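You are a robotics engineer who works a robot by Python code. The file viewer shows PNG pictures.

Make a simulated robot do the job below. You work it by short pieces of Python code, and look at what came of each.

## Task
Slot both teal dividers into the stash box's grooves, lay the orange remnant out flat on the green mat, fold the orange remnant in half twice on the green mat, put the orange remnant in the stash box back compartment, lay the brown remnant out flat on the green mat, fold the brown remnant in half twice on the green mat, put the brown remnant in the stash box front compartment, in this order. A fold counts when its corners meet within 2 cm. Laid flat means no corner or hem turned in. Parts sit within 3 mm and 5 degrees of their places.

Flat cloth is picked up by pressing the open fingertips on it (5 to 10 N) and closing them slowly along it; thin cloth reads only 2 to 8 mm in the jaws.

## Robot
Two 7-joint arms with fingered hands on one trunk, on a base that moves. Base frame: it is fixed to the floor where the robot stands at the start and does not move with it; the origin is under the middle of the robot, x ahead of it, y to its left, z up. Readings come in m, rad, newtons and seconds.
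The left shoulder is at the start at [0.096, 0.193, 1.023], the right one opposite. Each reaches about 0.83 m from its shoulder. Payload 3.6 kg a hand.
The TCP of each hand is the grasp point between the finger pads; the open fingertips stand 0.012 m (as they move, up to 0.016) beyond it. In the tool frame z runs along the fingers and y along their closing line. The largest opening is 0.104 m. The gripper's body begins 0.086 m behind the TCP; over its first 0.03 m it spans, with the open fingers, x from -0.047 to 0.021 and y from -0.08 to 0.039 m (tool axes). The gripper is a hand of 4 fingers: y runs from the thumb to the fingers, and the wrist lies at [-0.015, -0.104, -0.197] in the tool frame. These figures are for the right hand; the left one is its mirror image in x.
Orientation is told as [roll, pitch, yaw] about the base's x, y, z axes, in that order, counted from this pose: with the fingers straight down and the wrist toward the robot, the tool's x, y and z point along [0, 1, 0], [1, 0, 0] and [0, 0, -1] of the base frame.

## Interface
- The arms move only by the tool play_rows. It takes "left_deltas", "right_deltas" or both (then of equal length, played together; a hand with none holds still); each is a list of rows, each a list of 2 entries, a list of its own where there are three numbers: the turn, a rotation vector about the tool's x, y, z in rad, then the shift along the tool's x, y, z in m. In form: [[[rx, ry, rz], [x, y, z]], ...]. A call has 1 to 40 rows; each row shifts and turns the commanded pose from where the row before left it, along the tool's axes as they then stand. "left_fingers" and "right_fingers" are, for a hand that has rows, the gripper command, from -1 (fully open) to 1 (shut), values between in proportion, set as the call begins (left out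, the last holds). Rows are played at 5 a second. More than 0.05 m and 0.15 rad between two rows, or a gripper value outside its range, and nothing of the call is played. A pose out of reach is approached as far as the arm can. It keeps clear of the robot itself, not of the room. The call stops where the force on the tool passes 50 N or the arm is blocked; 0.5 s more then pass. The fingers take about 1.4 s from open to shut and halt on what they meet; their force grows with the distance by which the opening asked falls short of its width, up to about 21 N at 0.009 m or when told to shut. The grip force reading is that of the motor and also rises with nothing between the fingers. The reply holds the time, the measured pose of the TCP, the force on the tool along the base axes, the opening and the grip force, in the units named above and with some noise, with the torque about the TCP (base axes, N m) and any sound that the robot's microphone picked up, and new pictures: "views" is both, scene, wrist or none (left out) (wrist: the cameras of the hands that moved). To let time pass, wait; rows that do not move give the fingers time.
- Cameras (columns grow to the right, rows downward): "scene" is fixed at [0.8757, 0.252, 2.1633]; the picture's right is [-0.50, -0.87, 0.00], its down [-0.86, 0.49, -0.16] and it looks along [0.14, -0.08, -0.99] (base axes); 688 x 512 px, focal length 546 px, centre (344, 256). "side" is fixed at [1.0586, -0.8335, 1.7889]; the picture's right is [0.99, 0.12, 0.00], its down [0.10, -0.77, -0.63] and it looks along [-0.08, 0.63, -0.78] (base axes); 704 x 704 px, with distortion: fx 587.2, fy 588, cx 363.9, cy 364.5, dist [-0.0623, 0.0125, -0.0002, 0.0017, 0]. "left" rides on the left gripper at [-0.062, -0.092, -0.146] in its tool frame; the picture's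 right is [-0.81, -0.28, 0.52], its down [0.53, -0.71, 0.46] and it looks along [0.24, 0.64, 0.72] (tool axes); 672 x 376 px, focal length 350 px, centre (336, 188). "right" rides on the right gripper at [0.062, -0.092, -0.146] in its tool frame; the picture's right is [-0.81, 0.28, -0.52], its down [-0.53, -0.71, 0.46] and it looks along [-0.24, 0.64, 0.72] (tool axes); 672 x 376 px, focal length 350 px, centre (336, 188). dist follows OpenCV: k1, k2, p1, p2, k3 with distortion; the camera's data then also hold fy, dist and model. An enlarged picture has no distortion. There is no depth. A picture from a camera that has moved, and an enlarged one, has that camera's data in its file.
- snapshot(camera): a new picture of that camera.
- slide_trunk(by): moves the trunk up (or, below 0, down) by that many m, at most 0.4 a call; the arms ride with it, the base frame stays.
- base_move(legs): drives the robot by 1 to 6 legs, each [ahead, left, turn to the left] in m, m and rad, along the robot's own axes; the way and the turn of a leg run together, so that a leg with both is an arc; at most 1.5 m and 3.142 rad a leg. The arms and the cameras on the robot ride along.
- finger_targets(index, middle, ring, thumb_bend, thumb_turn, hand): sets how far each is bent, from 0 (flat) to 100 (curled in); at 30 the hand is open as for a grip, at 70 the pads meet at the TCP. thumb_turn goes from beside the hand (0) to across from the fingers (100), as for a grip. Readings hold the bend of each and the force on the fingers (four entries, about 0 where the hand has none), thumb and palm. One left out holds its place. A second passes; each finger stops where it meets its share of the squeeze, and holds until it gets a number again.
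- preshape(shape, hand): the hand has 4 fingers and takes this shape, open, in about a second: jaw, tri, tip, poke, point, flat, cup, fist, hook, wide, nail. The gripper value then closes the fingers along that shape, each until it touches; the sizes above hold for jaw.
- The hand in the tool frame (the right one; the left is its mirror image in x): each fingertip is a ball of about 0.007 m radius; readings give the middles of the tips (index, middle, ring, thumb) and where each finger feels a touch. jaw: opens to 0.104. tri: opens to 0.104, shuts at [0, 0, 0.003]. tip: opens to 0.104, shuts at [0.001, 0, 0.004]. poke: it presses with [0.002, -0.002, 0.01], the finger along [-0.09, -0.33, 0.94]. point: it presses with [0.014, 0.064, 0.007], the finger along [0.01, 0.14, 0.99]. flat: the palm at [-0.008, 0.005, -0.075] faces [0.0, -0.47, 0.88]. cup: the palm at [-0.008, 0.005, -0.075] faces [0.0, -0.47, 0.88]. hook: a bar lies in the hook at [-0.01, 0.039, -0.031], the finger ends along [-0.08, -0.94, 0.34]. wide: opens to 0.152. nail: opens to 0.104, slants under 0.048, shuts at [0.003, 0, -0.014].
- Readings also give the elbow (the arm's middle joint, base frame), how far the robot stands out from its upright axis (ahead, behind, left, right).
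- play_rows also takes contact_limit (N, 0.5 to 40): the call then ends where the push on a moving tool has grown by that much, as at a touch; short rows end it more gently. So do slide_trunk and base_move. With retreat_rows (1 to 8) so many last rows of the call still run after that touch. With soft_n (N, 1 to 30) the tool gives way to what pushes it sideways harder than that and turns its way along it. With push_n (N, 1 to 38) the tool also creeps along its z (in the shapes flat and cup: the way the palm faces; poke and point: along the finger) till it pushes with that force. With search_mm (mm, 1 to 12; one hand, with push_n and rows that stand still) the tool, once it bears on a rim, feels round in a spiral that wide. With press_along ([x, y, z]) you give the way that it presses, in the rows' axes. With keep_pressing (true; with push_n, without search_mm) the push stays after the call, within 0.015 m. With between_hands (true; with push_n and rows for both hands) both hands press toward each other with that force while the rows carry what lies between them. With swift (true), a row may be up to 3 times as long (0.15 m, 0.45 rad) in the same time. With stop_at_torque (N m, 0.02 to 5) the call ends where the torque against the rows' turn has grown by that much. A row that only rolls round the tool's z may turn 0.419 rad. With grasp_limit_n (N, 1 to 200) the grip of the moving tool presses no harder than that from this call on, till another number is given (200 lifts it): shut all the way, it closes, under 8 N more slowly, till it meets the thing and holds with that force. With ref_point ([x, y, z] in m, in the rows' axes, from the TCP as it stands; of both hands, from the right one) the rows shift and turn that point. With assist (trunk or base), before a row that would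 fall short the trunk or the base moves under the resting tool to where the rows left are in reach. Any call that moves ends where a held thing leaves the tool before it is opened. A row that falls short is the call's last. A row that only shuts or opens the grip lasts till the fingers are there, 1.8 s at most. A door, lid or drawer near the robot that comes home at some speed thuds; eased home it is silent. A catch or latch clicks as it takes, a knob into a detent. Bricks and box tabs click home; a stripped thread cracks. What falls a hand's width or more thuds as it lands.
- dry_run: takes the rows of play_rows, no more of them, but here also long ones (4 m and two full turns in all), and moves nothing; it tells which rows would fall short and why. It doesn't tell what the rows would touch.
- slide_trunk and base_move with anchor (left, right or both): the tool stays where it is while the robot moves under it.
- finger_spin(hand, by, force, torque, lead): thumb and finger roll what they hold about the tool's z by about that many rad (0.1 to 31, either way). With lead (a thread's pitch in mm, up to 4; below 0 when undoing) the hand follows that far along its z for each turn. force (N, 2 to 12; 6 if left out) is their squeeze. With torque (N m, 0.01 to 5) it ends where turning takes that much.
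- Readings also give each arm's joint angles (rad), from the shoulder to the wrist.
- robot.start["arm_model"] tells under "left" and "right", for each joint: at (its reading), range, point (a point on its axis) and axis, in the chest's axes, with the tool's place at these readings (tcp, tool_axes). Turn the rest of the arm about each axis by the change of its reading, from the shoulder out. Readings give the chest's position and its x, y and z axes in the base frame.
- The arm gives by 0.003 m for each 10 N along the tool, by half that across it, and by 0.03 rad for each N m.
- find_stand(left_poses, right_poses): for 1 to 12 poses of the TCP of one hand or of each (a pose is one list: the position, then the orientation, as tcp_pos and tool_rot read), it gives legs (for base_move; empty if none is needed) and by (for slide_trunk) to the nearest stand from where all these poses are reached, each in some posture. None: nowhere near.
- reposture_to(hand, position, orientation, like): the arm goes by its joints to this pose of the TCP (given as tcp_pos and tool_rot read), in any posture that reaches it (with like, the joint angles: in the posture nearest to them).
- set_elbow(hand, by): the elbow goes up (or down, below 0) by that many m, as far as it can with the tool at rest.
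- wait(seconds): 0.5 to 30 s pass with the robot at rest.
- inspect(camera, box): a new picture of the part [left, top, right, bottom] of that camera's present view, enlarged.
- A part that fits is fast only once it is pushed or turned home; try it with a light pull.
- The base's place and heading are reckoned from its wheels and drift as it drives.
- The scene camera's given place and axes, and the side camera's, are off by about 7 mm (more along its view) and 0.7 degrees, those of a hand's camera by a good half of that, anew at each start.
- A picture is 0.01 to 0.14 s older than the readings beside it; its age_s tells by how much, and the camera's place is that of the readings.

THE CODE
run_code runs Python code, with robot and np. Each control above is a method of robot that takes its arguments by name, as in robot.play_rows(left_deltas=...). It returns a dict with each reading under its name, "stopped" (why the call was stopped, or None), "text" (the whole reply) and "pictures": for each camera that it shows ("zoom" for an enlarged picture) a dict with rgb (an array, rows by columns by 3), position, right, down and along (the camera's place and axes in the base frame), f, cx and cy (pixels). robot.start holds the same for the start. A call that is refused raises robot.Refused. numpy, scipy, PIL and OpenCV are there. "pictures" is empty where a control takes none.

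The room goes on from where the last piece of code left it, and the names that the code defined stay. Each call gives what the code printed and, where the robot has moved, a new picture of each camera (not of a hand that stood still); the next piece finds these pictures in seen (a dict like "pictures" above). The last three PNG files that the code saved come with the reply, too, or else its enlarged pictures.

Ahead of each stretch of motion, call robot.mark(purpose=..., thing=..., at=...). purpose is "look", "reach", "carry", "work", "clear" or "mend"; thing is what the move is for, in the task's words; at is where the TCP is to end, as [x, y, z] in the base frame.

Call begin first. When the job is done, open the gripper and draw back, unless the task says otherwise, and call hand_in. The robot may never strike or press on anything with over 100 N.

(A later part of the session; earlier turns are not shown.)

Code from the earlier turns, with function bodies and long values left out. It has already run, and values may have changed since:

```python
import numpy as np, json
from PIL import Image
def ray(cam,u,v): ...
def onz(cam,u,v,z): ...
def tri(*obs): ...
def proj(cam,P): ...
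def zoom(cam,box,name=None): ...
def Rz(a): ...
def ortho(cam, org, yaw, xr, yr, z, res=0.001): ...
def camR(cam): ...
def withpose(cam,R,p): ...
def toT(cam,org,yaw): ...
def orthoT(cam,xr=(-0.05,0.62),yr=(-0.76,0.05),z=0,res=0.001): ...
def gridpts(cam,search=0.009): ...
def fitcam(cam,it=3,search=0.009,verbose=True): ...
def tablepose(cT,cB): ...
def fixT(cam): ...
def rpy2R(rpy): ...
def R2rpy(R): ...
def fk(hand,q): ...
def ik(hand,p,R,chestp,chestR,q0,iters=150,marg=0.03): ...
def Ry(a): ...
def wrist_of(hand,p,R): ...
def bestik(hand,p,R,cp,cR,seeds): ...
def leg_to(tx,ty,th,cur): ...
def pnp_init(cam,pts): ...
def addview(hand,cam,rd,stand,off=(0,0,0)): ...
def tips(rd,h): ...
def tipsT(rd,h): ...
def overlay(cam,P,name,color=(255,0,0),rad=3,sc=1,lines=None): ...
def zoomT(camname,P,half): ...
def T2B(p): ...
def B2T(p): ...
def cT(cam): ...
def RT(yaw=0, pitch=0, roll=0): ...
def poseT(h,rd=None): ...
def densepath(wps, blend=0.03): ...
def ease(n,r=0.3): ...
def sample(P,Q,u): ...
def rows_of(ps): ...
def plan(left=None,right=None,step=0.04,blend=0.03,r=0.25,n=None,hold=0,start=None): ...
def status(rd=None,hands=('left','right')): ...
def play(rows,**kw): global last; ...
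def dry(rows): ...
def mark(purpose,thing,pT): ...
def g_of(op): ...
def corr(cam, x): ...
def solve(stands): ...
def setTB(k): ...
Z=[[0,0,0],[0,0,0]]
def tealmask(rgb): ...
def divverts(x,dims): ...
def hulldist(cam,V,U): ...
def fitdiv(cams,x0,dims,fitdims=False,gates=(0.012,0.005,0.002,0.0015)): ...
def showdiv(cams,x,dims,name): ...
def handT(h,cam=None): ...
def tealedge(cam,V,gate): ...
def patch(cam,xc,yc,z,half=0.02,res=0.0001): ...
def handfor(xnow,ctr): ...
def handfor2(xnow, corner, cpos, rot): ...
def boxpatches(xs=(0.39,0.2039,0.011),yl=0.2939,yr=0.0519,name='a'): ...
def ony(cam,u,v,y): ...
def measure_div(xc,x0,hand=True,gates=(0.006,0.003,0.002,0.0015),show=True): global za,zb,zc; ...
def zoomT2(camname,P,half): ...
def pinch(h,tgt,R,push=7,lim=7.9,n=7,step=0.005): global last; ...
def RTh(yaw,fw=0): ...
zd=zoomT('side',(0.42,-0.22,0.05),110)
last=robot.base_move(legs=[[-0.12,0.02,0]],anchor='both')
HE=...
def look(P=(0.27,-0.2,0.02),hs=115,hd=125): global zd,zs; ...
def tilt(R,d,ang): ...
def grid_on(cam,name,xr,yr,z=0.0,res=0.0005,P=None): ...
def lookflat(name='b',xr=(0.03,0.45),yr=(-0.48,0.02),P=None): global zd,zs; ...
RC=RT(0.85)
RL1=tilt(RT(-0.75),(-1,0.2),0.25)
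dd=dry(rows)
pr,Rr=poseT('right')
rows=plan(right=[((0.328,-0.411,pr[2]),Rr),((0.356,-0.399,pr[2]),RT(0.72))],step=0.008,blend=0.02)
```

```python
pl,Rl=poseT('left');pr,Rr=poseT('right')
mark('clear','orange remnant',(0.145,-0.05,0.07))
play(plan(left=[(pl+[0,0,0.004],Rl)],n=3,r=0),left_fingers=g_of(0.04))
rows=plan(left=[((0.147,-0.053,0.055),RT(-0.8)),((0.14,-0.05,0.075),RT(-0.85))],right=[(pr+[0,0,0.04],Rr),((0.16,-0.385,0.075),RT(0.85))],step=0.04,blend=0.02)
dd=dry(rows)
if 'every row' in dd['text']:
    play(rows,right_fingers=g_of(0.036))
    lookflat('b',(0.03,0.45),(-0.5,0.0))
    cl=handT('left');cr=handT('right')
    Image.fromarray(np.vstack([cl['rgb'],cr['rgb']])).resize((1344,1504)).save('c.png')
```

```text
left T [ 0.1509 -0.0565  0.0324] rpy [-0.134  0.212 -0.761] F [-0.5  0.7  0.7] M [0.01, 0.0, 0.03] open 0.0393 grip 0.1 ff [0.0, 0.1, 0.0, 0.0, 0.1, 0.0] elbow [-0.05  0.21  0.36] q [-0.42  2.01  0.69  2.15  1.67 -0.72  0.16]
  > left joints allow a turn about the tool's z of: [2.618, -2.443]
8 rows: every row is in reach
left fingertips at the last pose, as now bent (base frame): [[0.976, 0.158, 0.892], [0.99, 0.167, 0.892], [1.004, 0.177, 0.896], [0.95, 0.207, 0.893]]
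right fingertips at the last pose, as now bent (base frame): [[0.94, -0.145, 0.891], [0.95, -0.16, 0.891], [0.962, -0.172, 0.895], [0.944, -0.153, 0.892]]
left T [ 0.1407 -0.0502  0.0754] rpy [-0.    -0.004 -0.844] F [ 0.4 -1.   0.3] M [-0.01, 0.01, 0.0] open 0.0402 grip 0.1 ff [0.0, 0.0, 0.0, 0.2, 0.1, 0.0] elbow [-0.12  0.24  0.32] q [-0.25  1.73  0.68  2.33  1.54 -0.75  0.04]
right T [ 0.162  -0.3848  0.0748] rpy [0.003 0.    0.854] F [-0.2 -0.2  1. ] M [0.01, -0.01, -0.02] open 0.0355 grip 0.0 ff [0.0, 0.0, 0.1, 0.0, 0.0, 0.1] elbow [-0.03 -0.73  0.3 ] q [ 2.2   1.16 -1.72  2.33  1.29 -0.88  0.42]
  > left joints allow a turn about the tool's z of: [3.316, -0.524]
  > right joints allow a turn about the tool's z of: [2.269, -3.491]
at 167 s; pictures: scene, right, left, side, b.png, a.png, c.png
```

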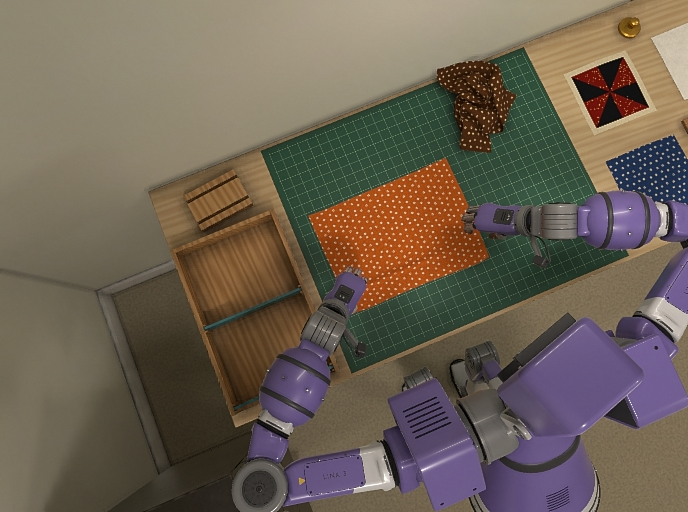

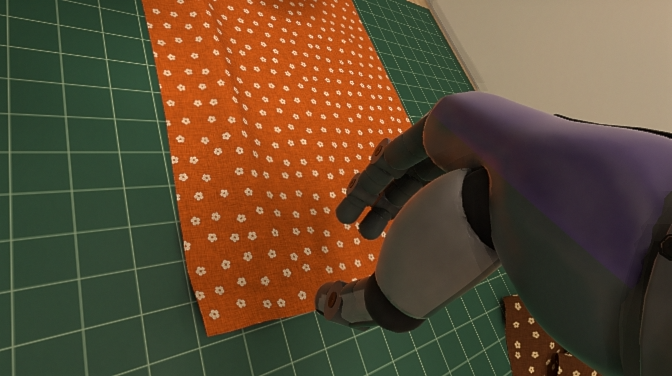

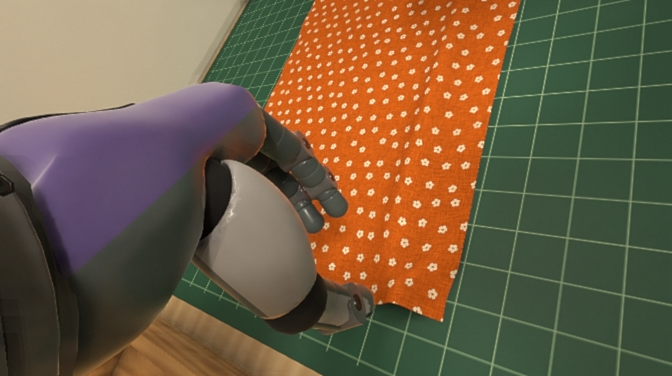

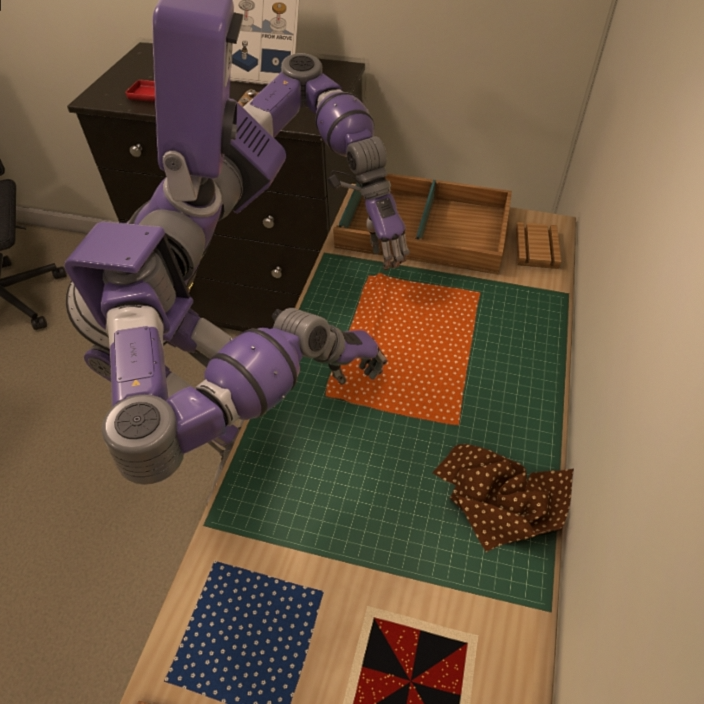

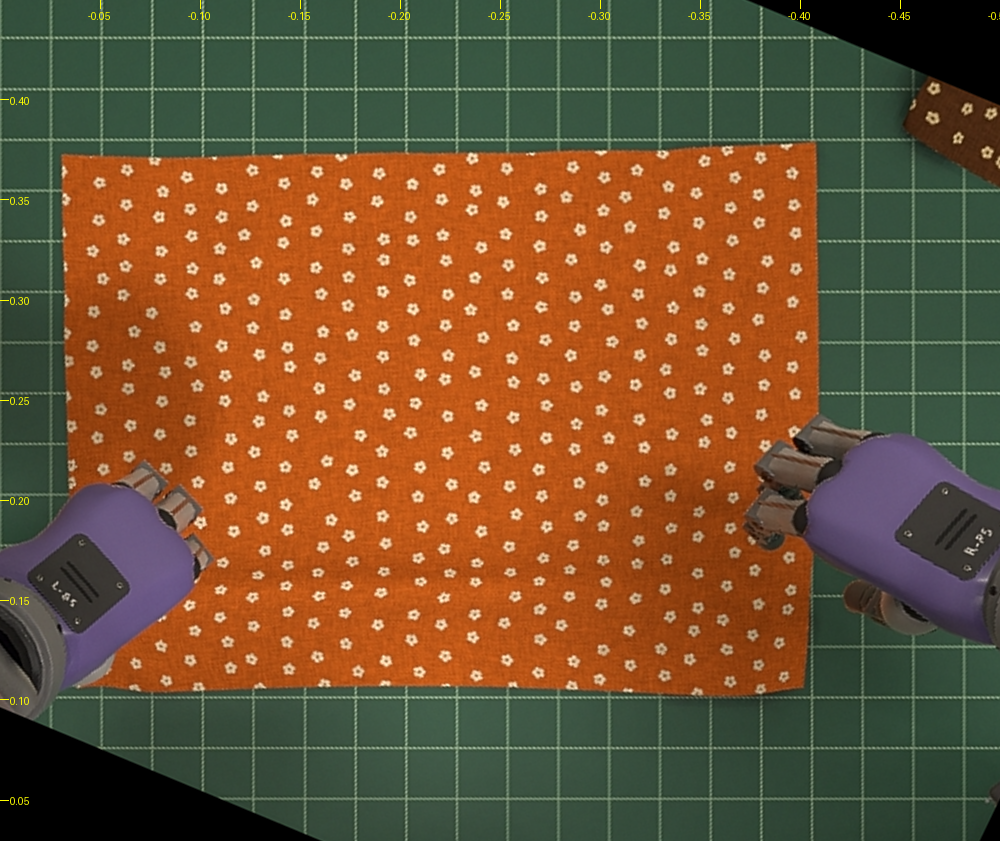

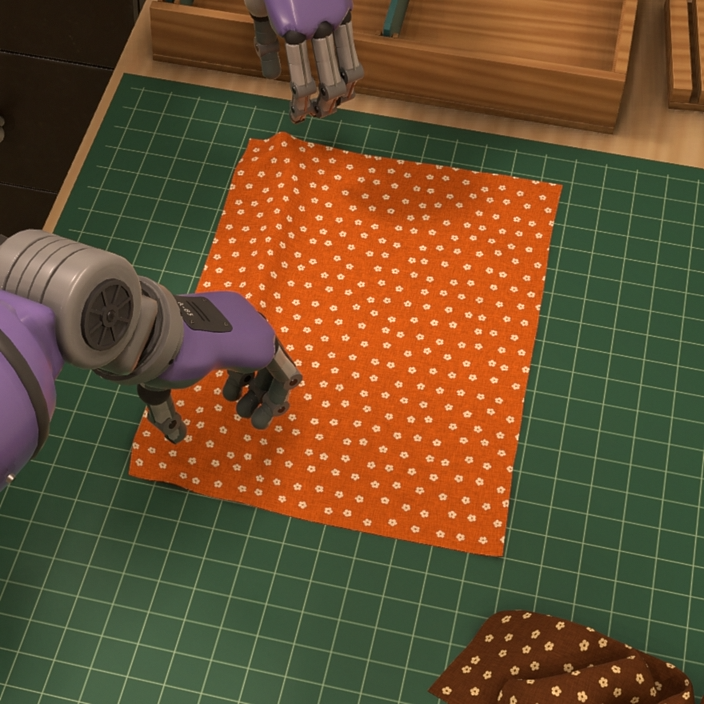

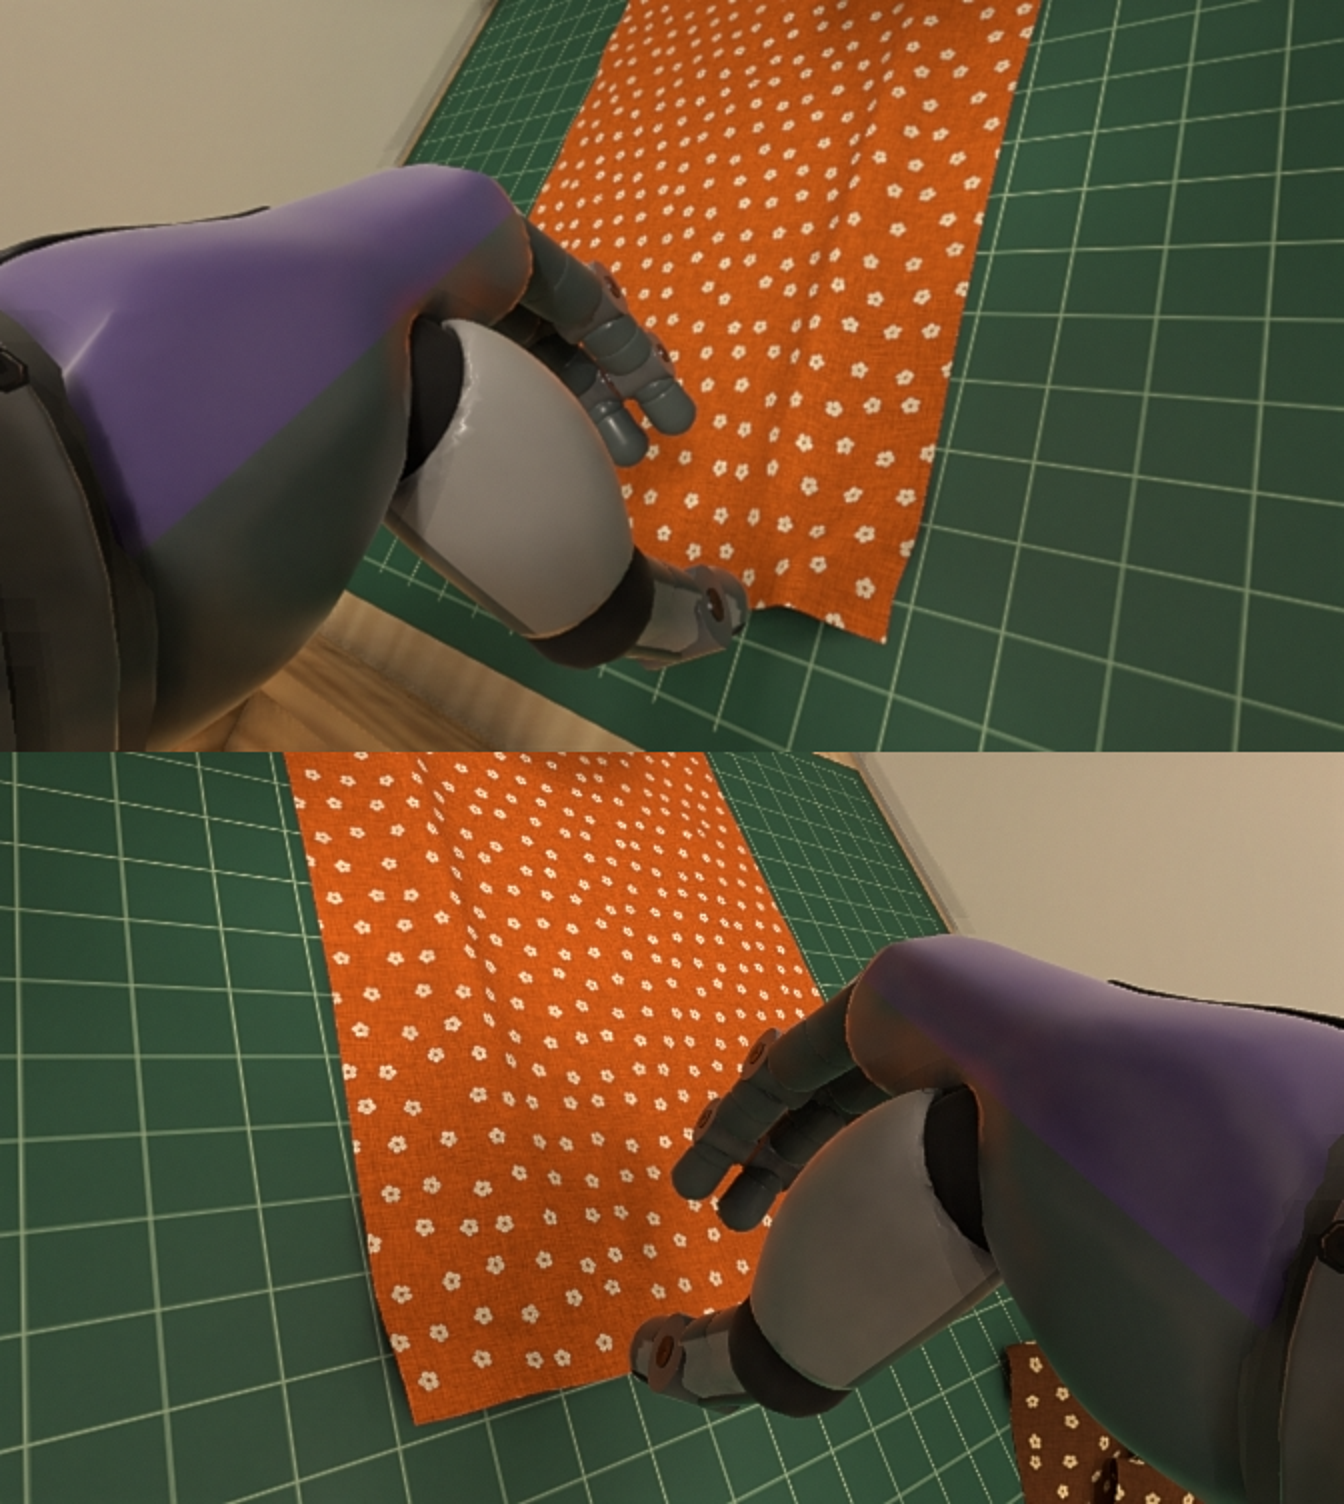

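```python
z2=zoomT('side',(0.15,-0.07,0.0),40);Image.fromarray(z2['rgb']).save('a.png')
zl=cT(corr(robot.inspect(camera='left',box=[300,180,520,340])['pictures']['zoom'],HE['left']))
Image.fromarray(zl['rgb']).save('b.png');print(zl['rgb'].shape)
```

```text
(376, 672, 3)
at 167 s; pictures: a.png, b.png
```

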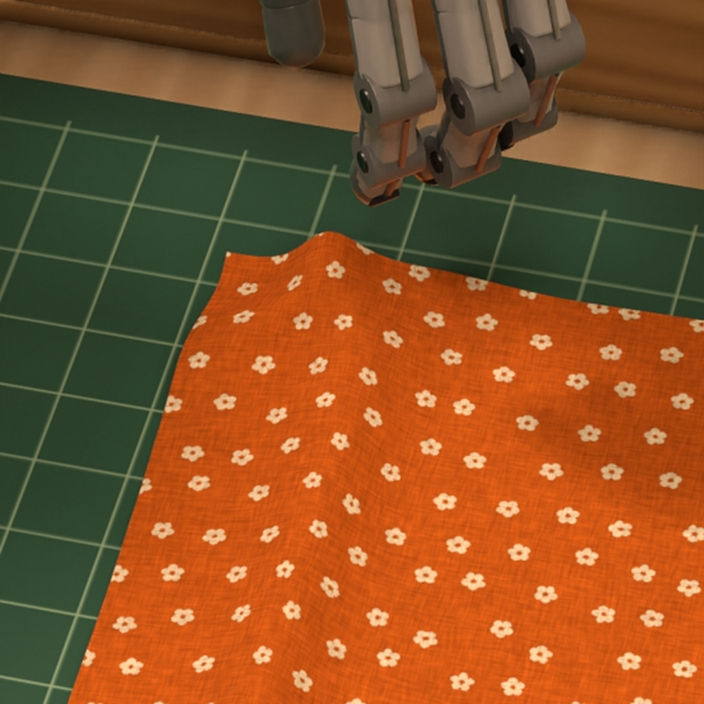

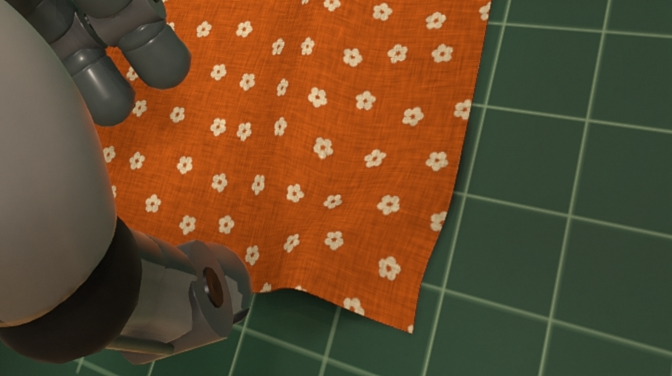

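```python
print('A',tri((z2,226,252),(zl,413,333)))
print('crest flower',tri((z2,335,270),(zl,292,242)))
print('crest flower2',tri((z2,344,322),(zl,295,192)))
print('f',tri((z2,303,321),(zl,333,201)),tri((z2,248,289),(zl,389,268)))
print('crest edge',ony(z2,327,232,-0.036))
print('C',tri((cr,415/2,(1424-752)/2),(zd,129,474)))
print('B',onz(zd,503,557,0.001),'D',onz(zd,562,185,0.001))
```

```text
A (array([ 0.105 , -0.0384,  0.0001]), [0.0012, 0.0012])
crest flower (array([ 0.1382, -0.0506,  0.0117]), [0.0013, 0.0013])
crest flower2 (array([ 0.1441, -0.065 ,  0.0072]), [0.0014, 0.0014])
f (array([ 0.1329, -0.0653,  0.0054]), [0.0013, 0.0013]) (array([ 0.1146, -0.0523,  0.0011]), [0.0012, 0.0012])
crest edge [ 0.1338 -0.036   0.0121]
C (array([ 0.1069, -0.4012,  0.001 ]), [0.0002, 0.0002])
B [ 0.3794 -0.4064  0.001 ] D [ 0.3727 -0.0309  0.001 ]
at 167 s; pictures: none, as the robot has not moved
```

```python
def tips_tool(h):
    p,R=poseT(h);return (tipsT(last,h)-p)@R
tt=tips_tool('left');print(tt)
Rs=RT(-0.85,0.2)
off=Rs@tt[3];print(off,[(Rs@t).round(4) for t in tt])
th=np.array([0.117,-0.05,0.008]);pT=th-off;print(pT)
rows=plan(left=[(pT+[0.002,0,0.035],Rs),(pT+[0,0,0.012],Rs)],step=0.025,blend=0.015)
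dd=dry(rows)
d2=dry(plan(left=[(pT+[0,0,0.012],Rs),(pT,Rs),(pT+[-0.014,0,0],Rs)],step=0.025,blend=0.002))
if 'every row' in dd['text'] and 'every row' in d2['text']:
    mark('work','orange remnant',pT+[-0.013,0,0])
    play(rows)
    play(plan(left=[(pT+[0,0,-0.008],Rs)],step=0.005,r=0),contact_limit=3)
    pl,_=poseT('left')
    rows=plan(left=[(pl+[-0.013,0.001,0],Rs)],step=0.004,r=0);rows['left_deltas']=[Z]+rows['left_deltas']
    play(rows,push_n=3.5)
    z2=zoomT('side',(0.15,-0.07,0.0),40);Image.fromarray(z2['rgb']).save('c.png')
    lookflat('b',(0.03,0.45),(-0.5,0.0))
```

```text
[[-0.0053  0.0269  0.0037]
 [ 0.01    0.027   0.0037]
 [ 0.0279  0.0284 -0.0004]
 [ 0.0001 -0.0283  0.003 ]]
[-0.0179  0.0205 -0.0086] [array([ 0.0139, -0.0239,  0.0017]), array([ 0.0255, -0.0139,  0.0017]), array([ 0.0393, -0.0024,  0.006 ]), array([-0.0179,  0.0205, -0.0086])]
[ 0.1349 -0.0705  0.0166]
5 rows: every row is in reach
left fingertips at the last pose, as now bent (base frame): [[0.968, 0.138, 0.85], [0.982, 0.148, 0.85], [0.996, 0.157, 0.854], [0.943, 0.187, 0.84]]
5 rows: every row is in reach
left fingertips at the last pose, as now bent (base frame): [[0.954, 0.14, 0.838], [0.968, 0.15, 0.838], [0.982, 0.159, 0.843], [0.929, 0.188, 0.829]]
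left T [ 0.1362 -0.0709  0.0288] rpy [-0.002 -0.196 -0.85 ] F [ 0.6 -0.5  0.3] M [-0.05, 0.03, 0.02] open 0.0402 grip 0.0 ff [0.0, 0.0, 0.0, 0.0, 0.1, 0.1] elbow [-0.14  0.24  0.3 ] q [-0.39  1.66  0.56  2.37  1.25 -0.42  0.1 ]
  > left joints allow a turn about the tool's z of: [0.0, 0.0]
STOPPED: stopped in row 5 (left hand): the force on the tool changed by as much as was asked; the commanded pose now lies on the row's line, as far along as the tool got
left T [ 0.1334 -0.0707  0.0178] rpy [ 0.003 -0.2   -0.851] F [0.3 0.9 2.8] M [0.08, 0.02, 0.01] open 0.0392 grip 0.1 ff [0.0, 0.0, 0.0, 0.0, 1.7, 0.0] elbow [-0.14  0.24  0.3 ] q [-0.43  1.68  0.54  2.36  1.18 -0.38  0.14]
  > left_touch: [-, -, -, [-0.0024, -0.0319, 0.0127]]
  > left joints allow a turn about the tool's z of: [0.0, 0.0]
  > stopped in row 5 (left hand): the force on the tool changed by as much as was asked; the commanded pose now lies on the row's line, as far along as the tool got
left T [ 0.1221 -0.0696  0.0166] rpy [ 0.003 -0.2   -0.851] F [ 1.6 -0.6  4. ] M [0.05, 0.07, -0.05] open 0.0394 grip 0.0 ff [0.0, 0.1, 0.1, 0.0, 3.0, 0.0] elbow [-0.15  0.24  0.29] q [-0.42  1.61  0.53  2.39  1.17 -0.41  0.11]
  > left_touch: [-, -, -, [-0.0033, -0.0291, 0.0119]]
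  > left joints allow a turn about the tool's z of: [0.0, 0.0]
at 172 s; pictures: scene, left, side, c.png, b.png, a.png
```

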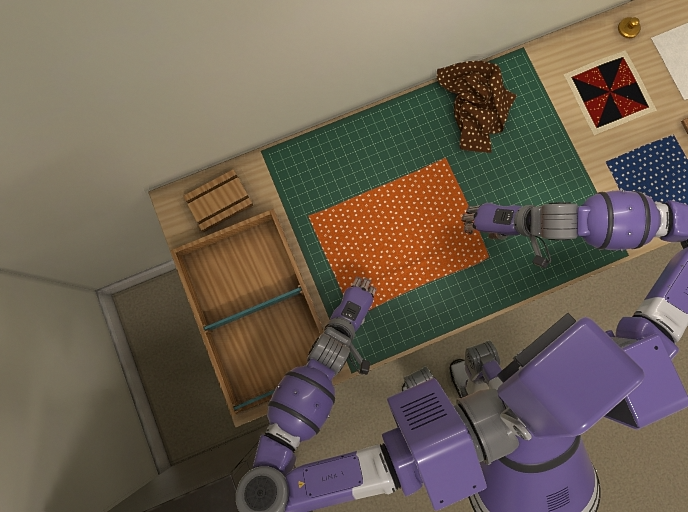

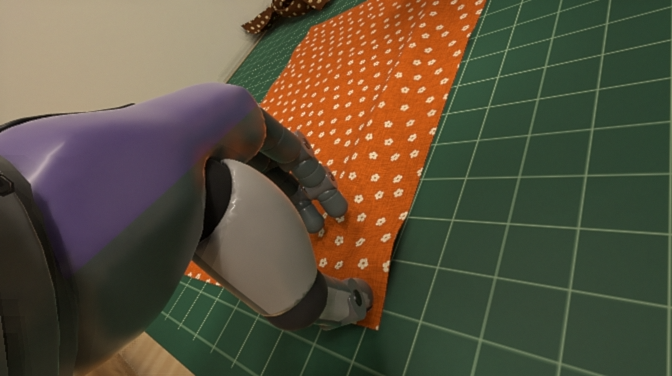

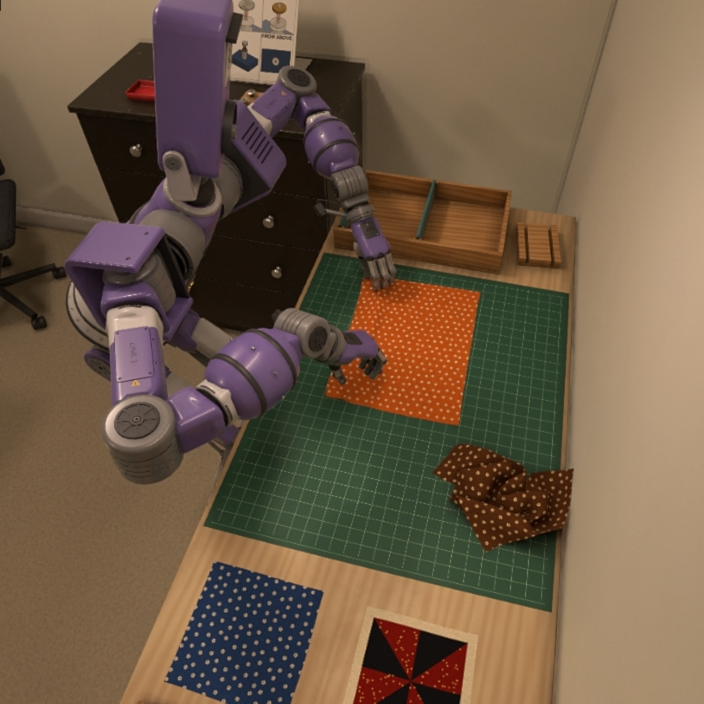

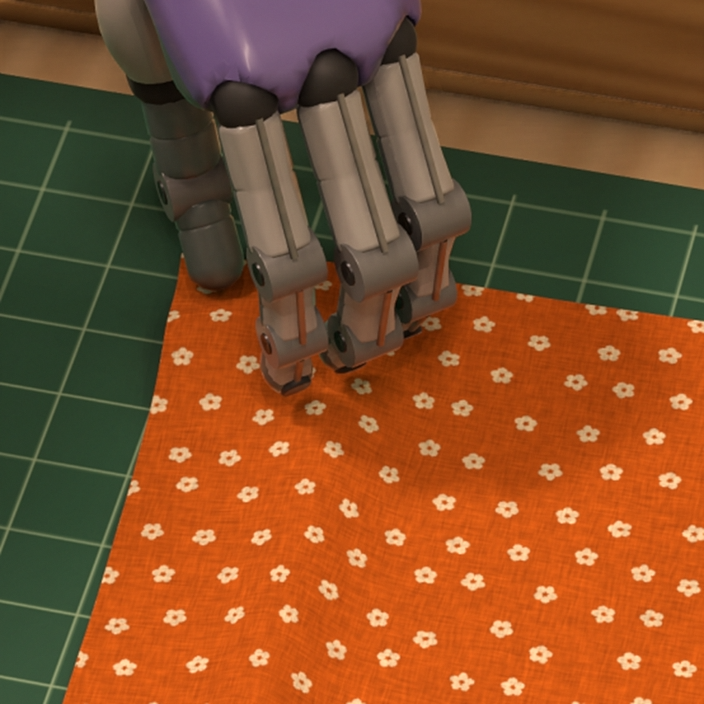

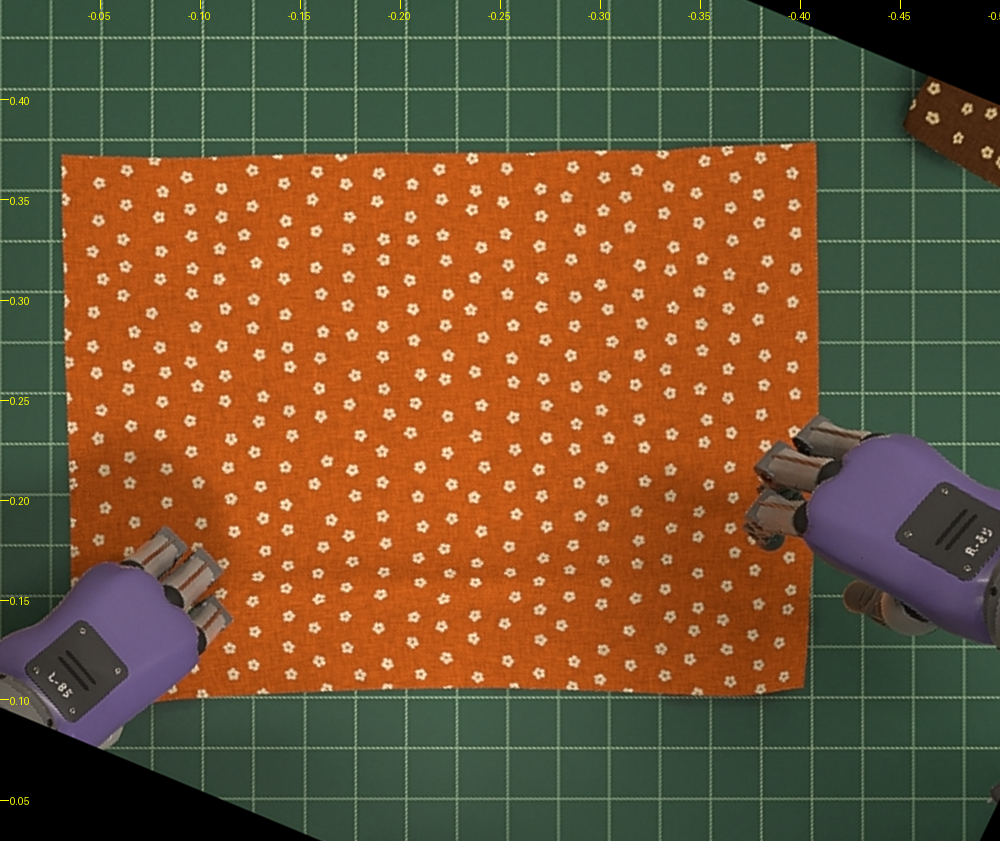

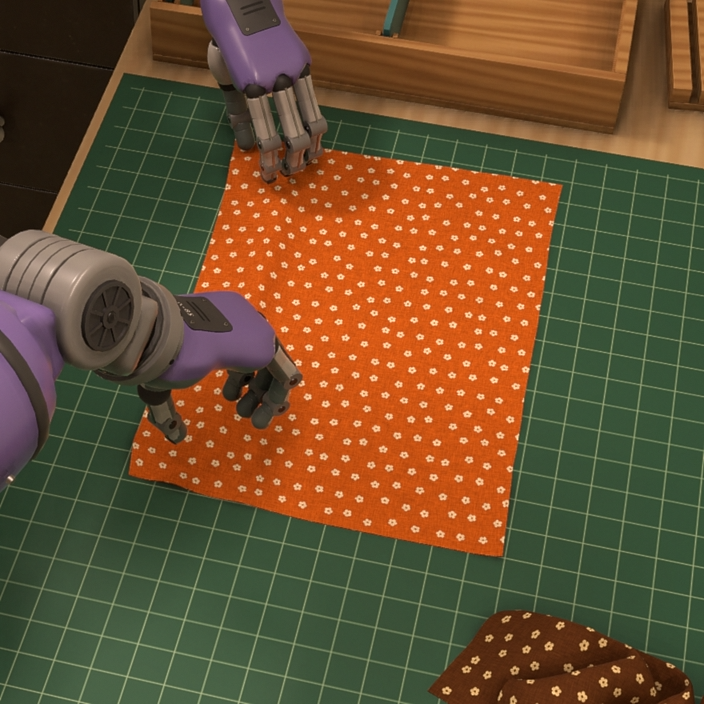

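```python
pl,Rl=poseT('left')
RA=RT(-0.85);RC=RT(0.85)
mark('reach','orange remnant',(0.121,-0.064,0.05))
rows=plan(left=[(pl+[0,0,0.018],Rl),((0.121,-0.064,0.052),RA)],right=[((0.133,-0.375,0.054),RC)],step=0.02,blend=0.015)
dd=dry(rows)
if 'every row' in dd['text']:
    play(rows,left_fingers=g_of(0.036))
    last=robot.wait(seconds=1.5)
    lookflat('b',(0.03,0.45),(-0.5,0.0))
    cl=handT('left');cr=handT('right')
    Image.fromarray(np.vstack([cl['rgb'],cr['rgb']])).resize((1344,1504)).save('c.png')
```

```text
6 rows: every row is in reach
left fingertips at the last pose, as now bent (base frame): [[0.954, 0.147, 0.867], [0.968, 0.157, 0.867], [0.983, 0.165, 0.871], [0.93, 0.194, 0.868]]
right fingertips at the last pose, as now bent (base frame): [[0.933, -0.118, 0.871], [0.944, -0.131, 0.871], [0.956, -0.143, 0.875], [0.899, -0.157, 0.872]]
left T [ 0.1217 -0.0633  0.0518] rpy [-0.005  0.001 -0.851] F [ 1.5  0.7 -0.3] M [-0.01, 0.01, 0.01] open 0.0361 grip 0.0 ff [0.1, 0.0, 0.0, 0.0, 0.0, 0.0] elbow [-0.12  0.24  0.32] q [-0.29  1.74  0.62  2.4   1.39 -0.7   0.15]
right T [ 0.1341 -0.3773  0.0546] rpy [ 0.003 -0.002  0.854] F [-0.3 -0.4  0.4] M [-0.01, 0.02, 0.01] open 0.0355 grip 0.0 ff [0.1, 0.1, 0.0, 0.0, 0.0, 0.1] elbow [-0.04 -0.73  0.29] q [ 2.13  1.17 -1.74  2.42  1.13 -0.88  0.54]
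  > left joints allow a turn about the tool's z of: [3.491, -0.175]
  > right joints allow a turn about the tool's z of: [0.175, -3.665]
at 175 s; pictures: scene, right, left, side, b.png, a.png, c.png
```

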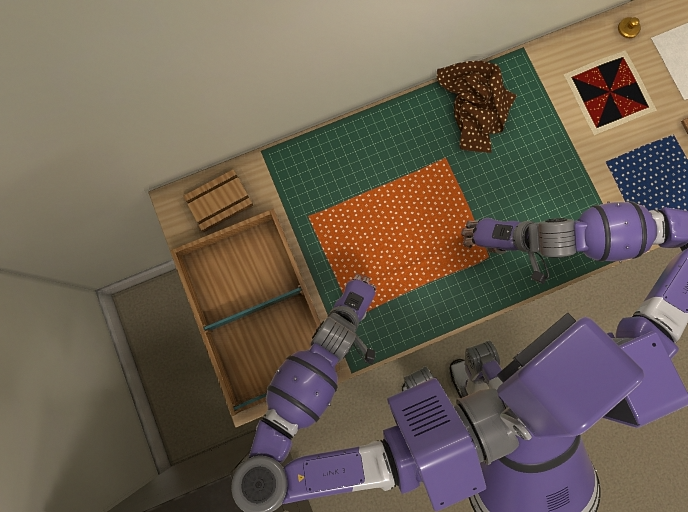

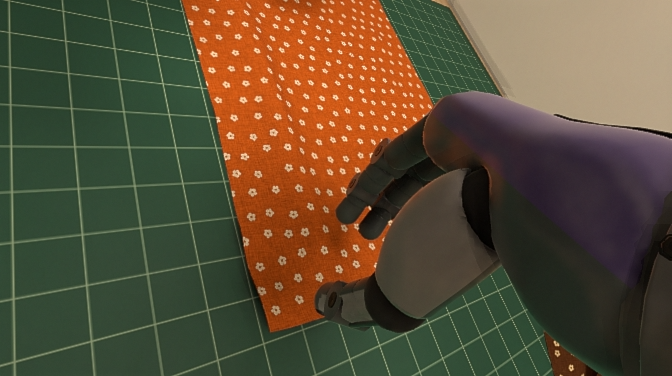

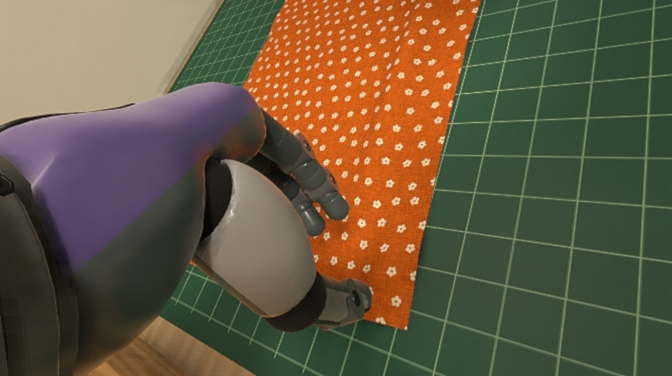

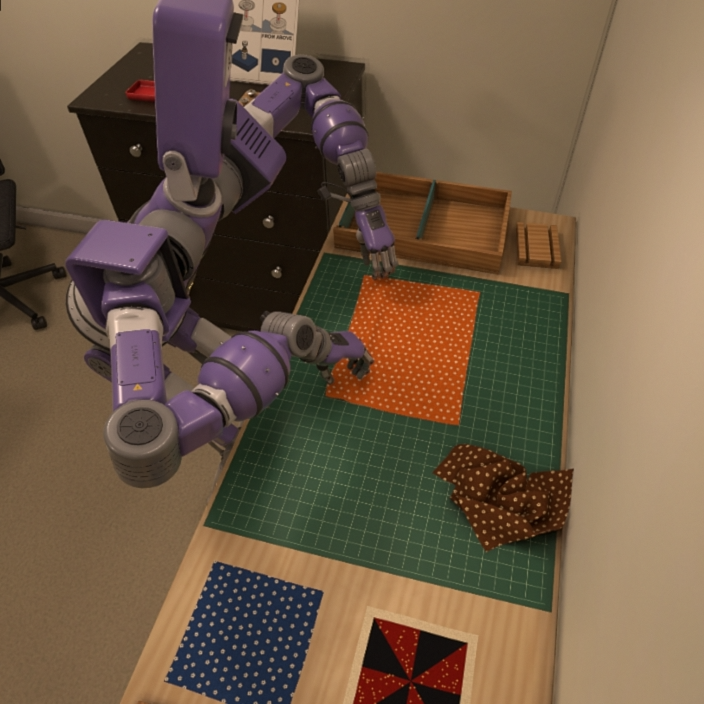

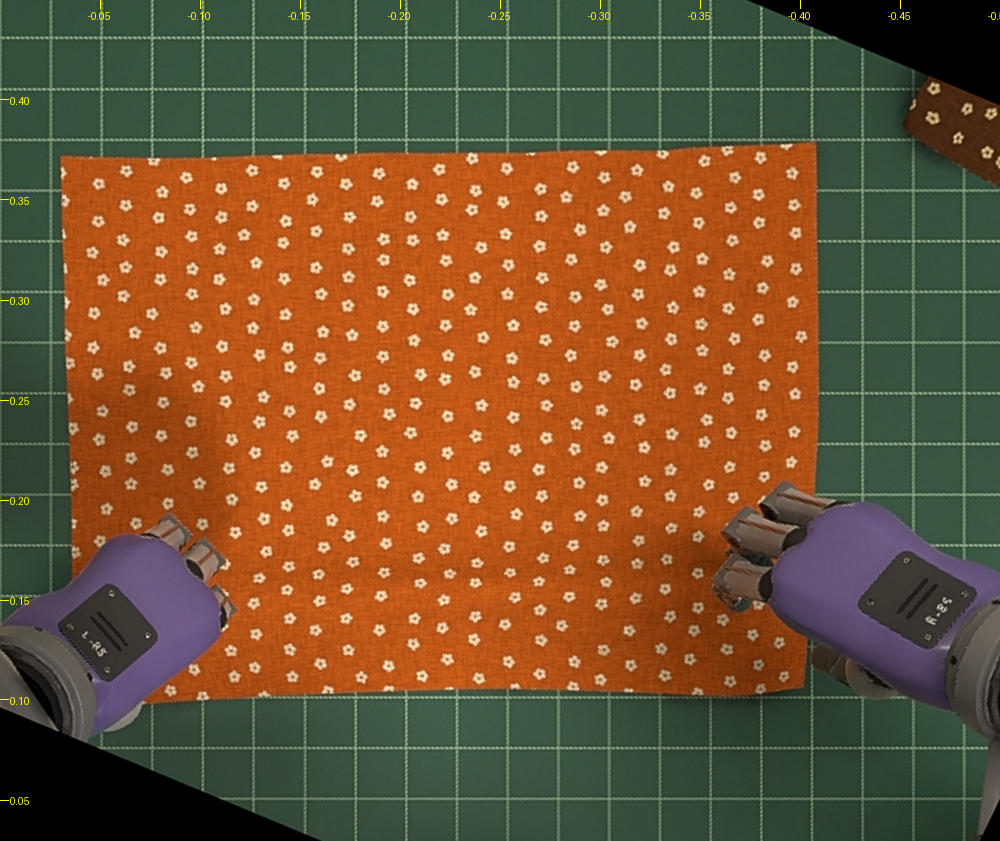

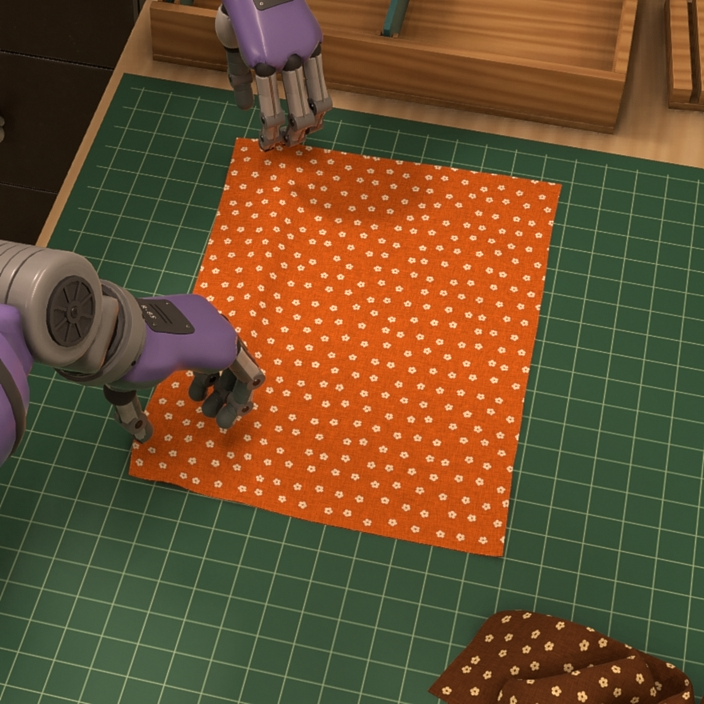

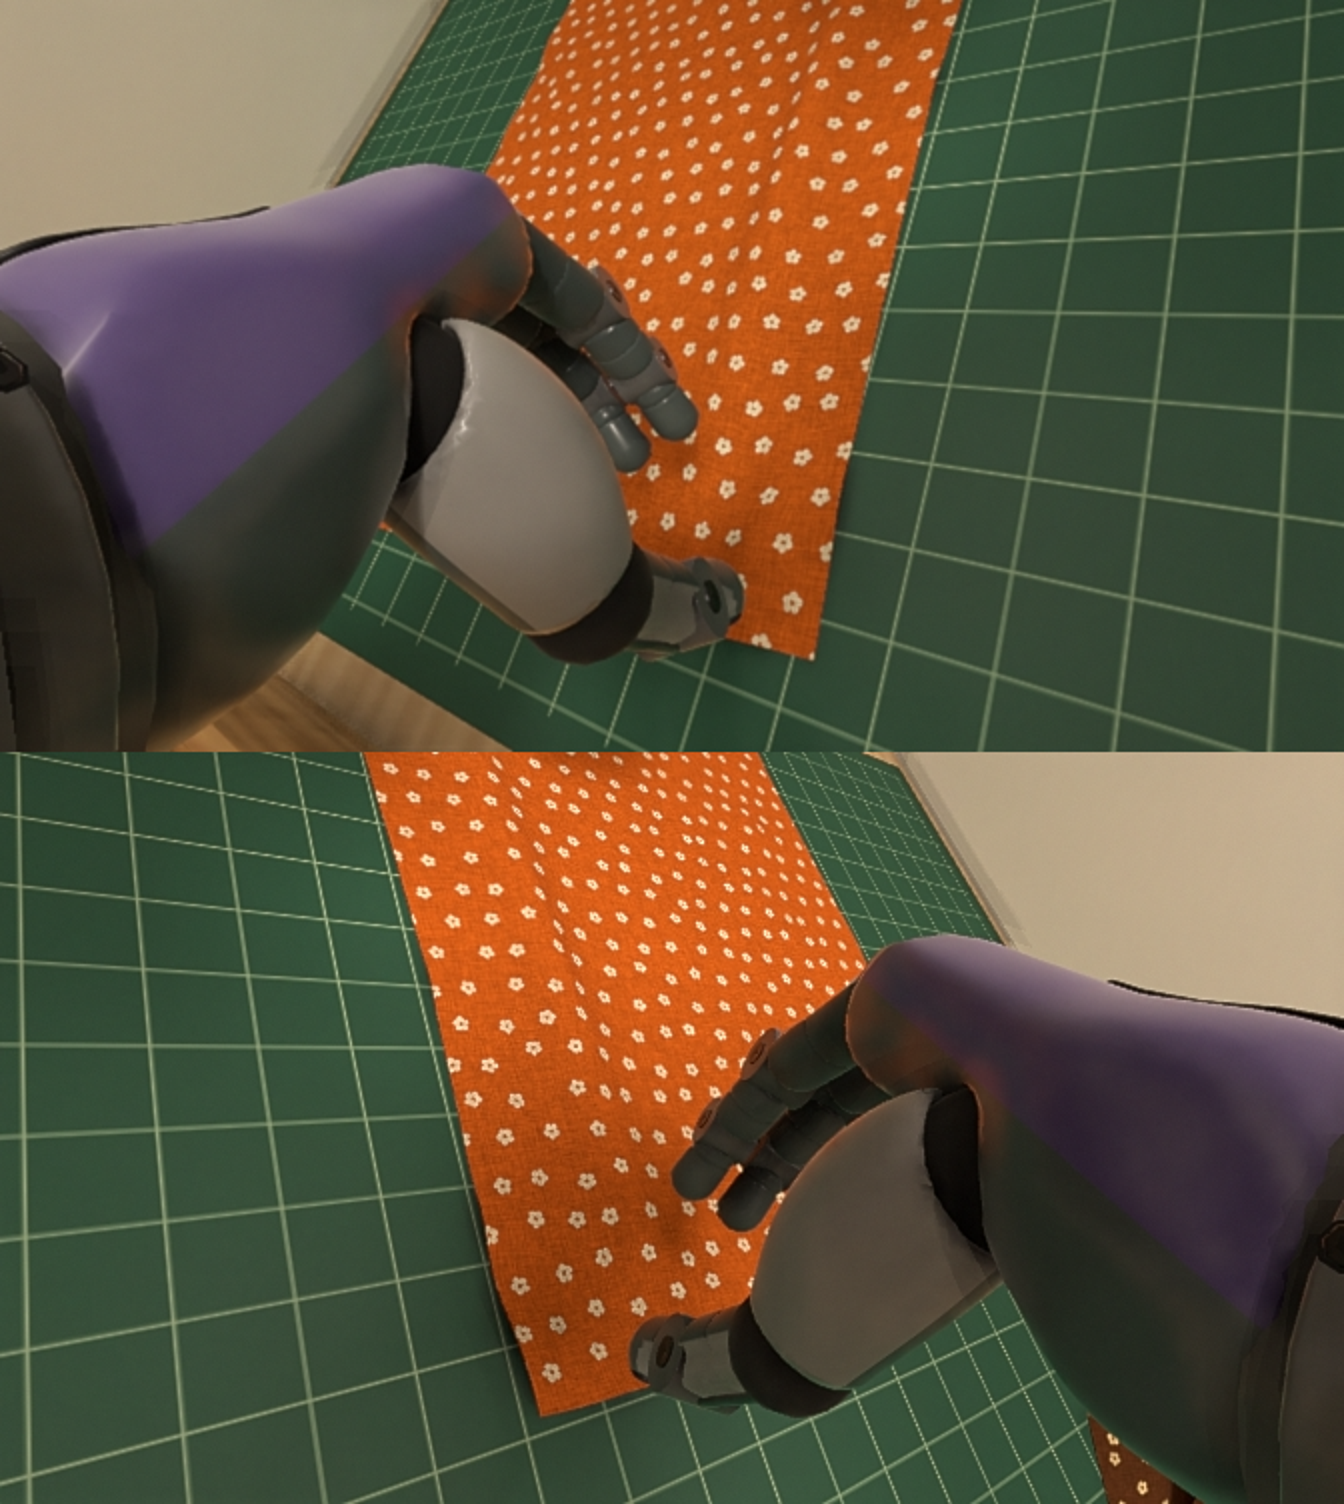

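```python
A,eA=tri((cl,814/2,659/2),(zd,236,138));C,eC=tri((cr,541/2,(1416-752)/2),(zd,129,474));print(A,eA,C,eC)
A=onz(cl,814/2,659/2,0.001);C=onz(cr,541/2,(1416-752)/2,0.001);print(A,C)
def corner_tcp(tip,diag,yaw,op=0.036,ins=0.012):
    th=np.array(tip[:2])+ins*np.array([np.cos(diag),np.sin(diag)])
    return th+(op/2+0.008)*np.array([np.cos(yaw),np.sin(yaw)])
gA=corner_tcp(A,-0.77,-0.85);gC=corner_tcp(C,0.8,0.85);print(gA,gC)
def pinch2(gl,Rl,gr,Rr,zl=0.011,zr=0.0125,push=7,n=7):
    global last
    play(plan(left=[((gl[0],gl[1],zl+0.016),Rl),((gl[0],gl[1],zl+0.007),Rl)],right=[((gr[0],gr[1],zr+0.016),Rr),((gr[0],gr[1],zr+0.007),Rr)],step=0.015,blend=0.008))
    play(plan(left=[((gl[0],gl[1],zl-0.006),Rl)],right=[((gr[0],gr[1],zr-0.006),Rr)],step=0.004,r=0),contact_limit=4)
    play({'left_deltas':[Z]*2,'right_deltas':[Z]*2},push_n=push)
    print(tipsT(last,'left'),tipsT(last,'right'))
    play({'left_deltas':[Z]*n,'right_deltas':[Z]*n},left_fingers=1,right_fingers=1,push_n=push,grasp_limit_n=7.9)
mark('reach','orange remnant',(gC[0],gC[1],0.012))
pinch2(gA,RA,gC,RC)
cl=handT('left');cr=handT('right')
Image.fromarray(np.vstack([cl['rgb'],cr['rgb']])).resize((1344,1504)).save('c.png')
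```

```text
[ 0.0944 -0.0401 -0.    ] [0.0004, 0.0004] [ 0.1063 -0.4019  0.0007] [0.0008, 0.0008]
[ 0.0936 -0.0403  0.001 ] [ 0.1055 -0.4025  0.001 ]
[ 0.1193 -0.0681] [ 0.131  -0.3744]
left T [ 0.1185 -0.0674  0.0153] rpy [ 0.006 -0.002 -0.851] F [-0.9 -0.4  0. ] M [-0.01, -0.01, 0.01] open 0.0361 grip 0.1 ff [0.1, 0.0, 0.0, 0.1, 0.0, 0.0] elbow [-0.11  0.23  0.32] q [-0.39  1.79  0.58  2.39  1.18 -0.58  0.28]
right T [ 0.1292 -0.3727  0.0195] rpy [-0.002  0.009  0.848] F [ 0.3 -0.5 -0.4] M [0.0, -0.01, 0.0] open 0.0355 grip 0.0 ff [0.0, 0.1, 0.0, 0.0, 0.0, 0.0] elbow [-0.03 -0.72  0.27] q [ 2.03  1.14 -1.77  2.41  0.97 -0.86  0.61]
  > left joints allow a turn about the tool's z of: [3.665, -0.349]
  > right joints allow a turn about the tool's z of: [0.349, -3.665]
STOPPED: stopped in row 4 (right hand): the force on the tool changed by as much as was asked; the commanded pose now lies on the row's line, as far along as the tool got
left T [ 0.1195 -0.0679  0.0115] rpy [ 0.003 -0.006 -0.852] F [-0.   1.   0.5] M [-0.01, 0.01, 0.0] open 0.0363 grip 0.1 ff [0.1, 0.1, 0.1, 0.0, 0.0, 0.0] elbow [-0.11  0.23  0.32] q [-0.41  1.8   0.57  2.39  1.16 -0.56  0.3 ]
right T [ 0.1317 -0.3751  0.012 ] rpy [0.001 0.    0.848] F [0.2 0.  0. ] M [-0.03, -0.01, 0.01] open 0.0359 grip 0.0 ff [0.1, 0.0, 0.0, 0.1, 0.0, 0.0] elbow [-0.03 -0.73  0.27] q [ 2.    1.14 -1.78  2.4   0.95 -0.83  0.6 ]
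  > left joints allow a turn about the tool's z of: [0.0, -0.349]
  > right joints allow a turn about the tool's z of: [0.349, -3.665]
  > stopped in row 4 (right hand): the force on the tool changed by as much as was asked; the commanded pose now lies on the row's line, as far along as the tool got
left T [ 0.118  -0.0705  0.0103] rpy [ 0.    -0.007 -0.851] F [ 0.8 -0.2  6.4] M [-0.13, -0.06, 0.01] open 0.0373 grip 0.0 ff [0.0, 0.0, 0.0, 0.0, 0.0, 0.0] elbow [-0.1   0.23  0.32] q [-0.42  1.8   0.57  2.38  1.16 -0.56  0.3 ]
right T [ 0.1316 -0.375   0.0117] rpy [-0.001  0.     0.848] F [-0.2  0.2  6.8] M [-0.06, 0.08, -0.04] open 0.0366 grip 0.1 ff [0.0, 0.0, 0.0, 0.0, 0.0, 0.1] elbow [-0.03 -0.73  0.27] q [ 2.    1.14 -1.77  2.4   0.94 -0.83  0.61]
  > left joints allow a turn about the tool's z of: [0.0, -0.349]
  > right joints allow a turn about the tool's z of: [0.524, -3.665]
[[ 0.1297 -0.0934  0.0067]
 [ 0.1423 -0.0834  0.0065]
 [ 0.1557 -0.0714  0.0102]
 [ 0.1013 -0.0507  0.0068]] [[ 0.1433 -0.352   0.0074]
 [ 0.1564 -0.3634  0.0089]
 [ 0.17   -0.374   0.0121]
 [ 0.1138 -0.3943  0.009 ]]
left T [ 0.1193 -0.0688  0.0114] rpy [-0.001 -0.002 -0.854] F [ 0.5 -0.9  8.9] M [-0.01, 0.01, -0.03] open 0.0074 grip 0.1 ff [0.0, 0.1, 0.1, 0.0, 3.0, 0.0] elbow [-0.1   0.23  0.32] q [-0.42  1.81  0.57  2.38  1.16 -0.56  0.3 ]
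right T [ 0.131  -0.3744  0.0112] rpy [ 0.    -0.005  0.849] F [-0.8  2.6  7.8] M [-0.04, 0.0, 0.04] open 0.0 grip 4.2 ff [0.0, 0.0, 0.1, 0.1, 0.0, 0.0] elbow [-0.03 -0.73  0.27] q [ 2.    1.14 -1.77  2.4   0.94 -0.83  0.61]
  > left_touch: [-, -, -, [-0.0039, -0.0129, 0.0122]]
  > left joints allow a turn about the tool's z of: [0.0, -0.349]
  > right joints allow a turn about the tool's z of: [0.349, -3.665]
at 181 s; pictures: scene, right, left, side, c.png
```

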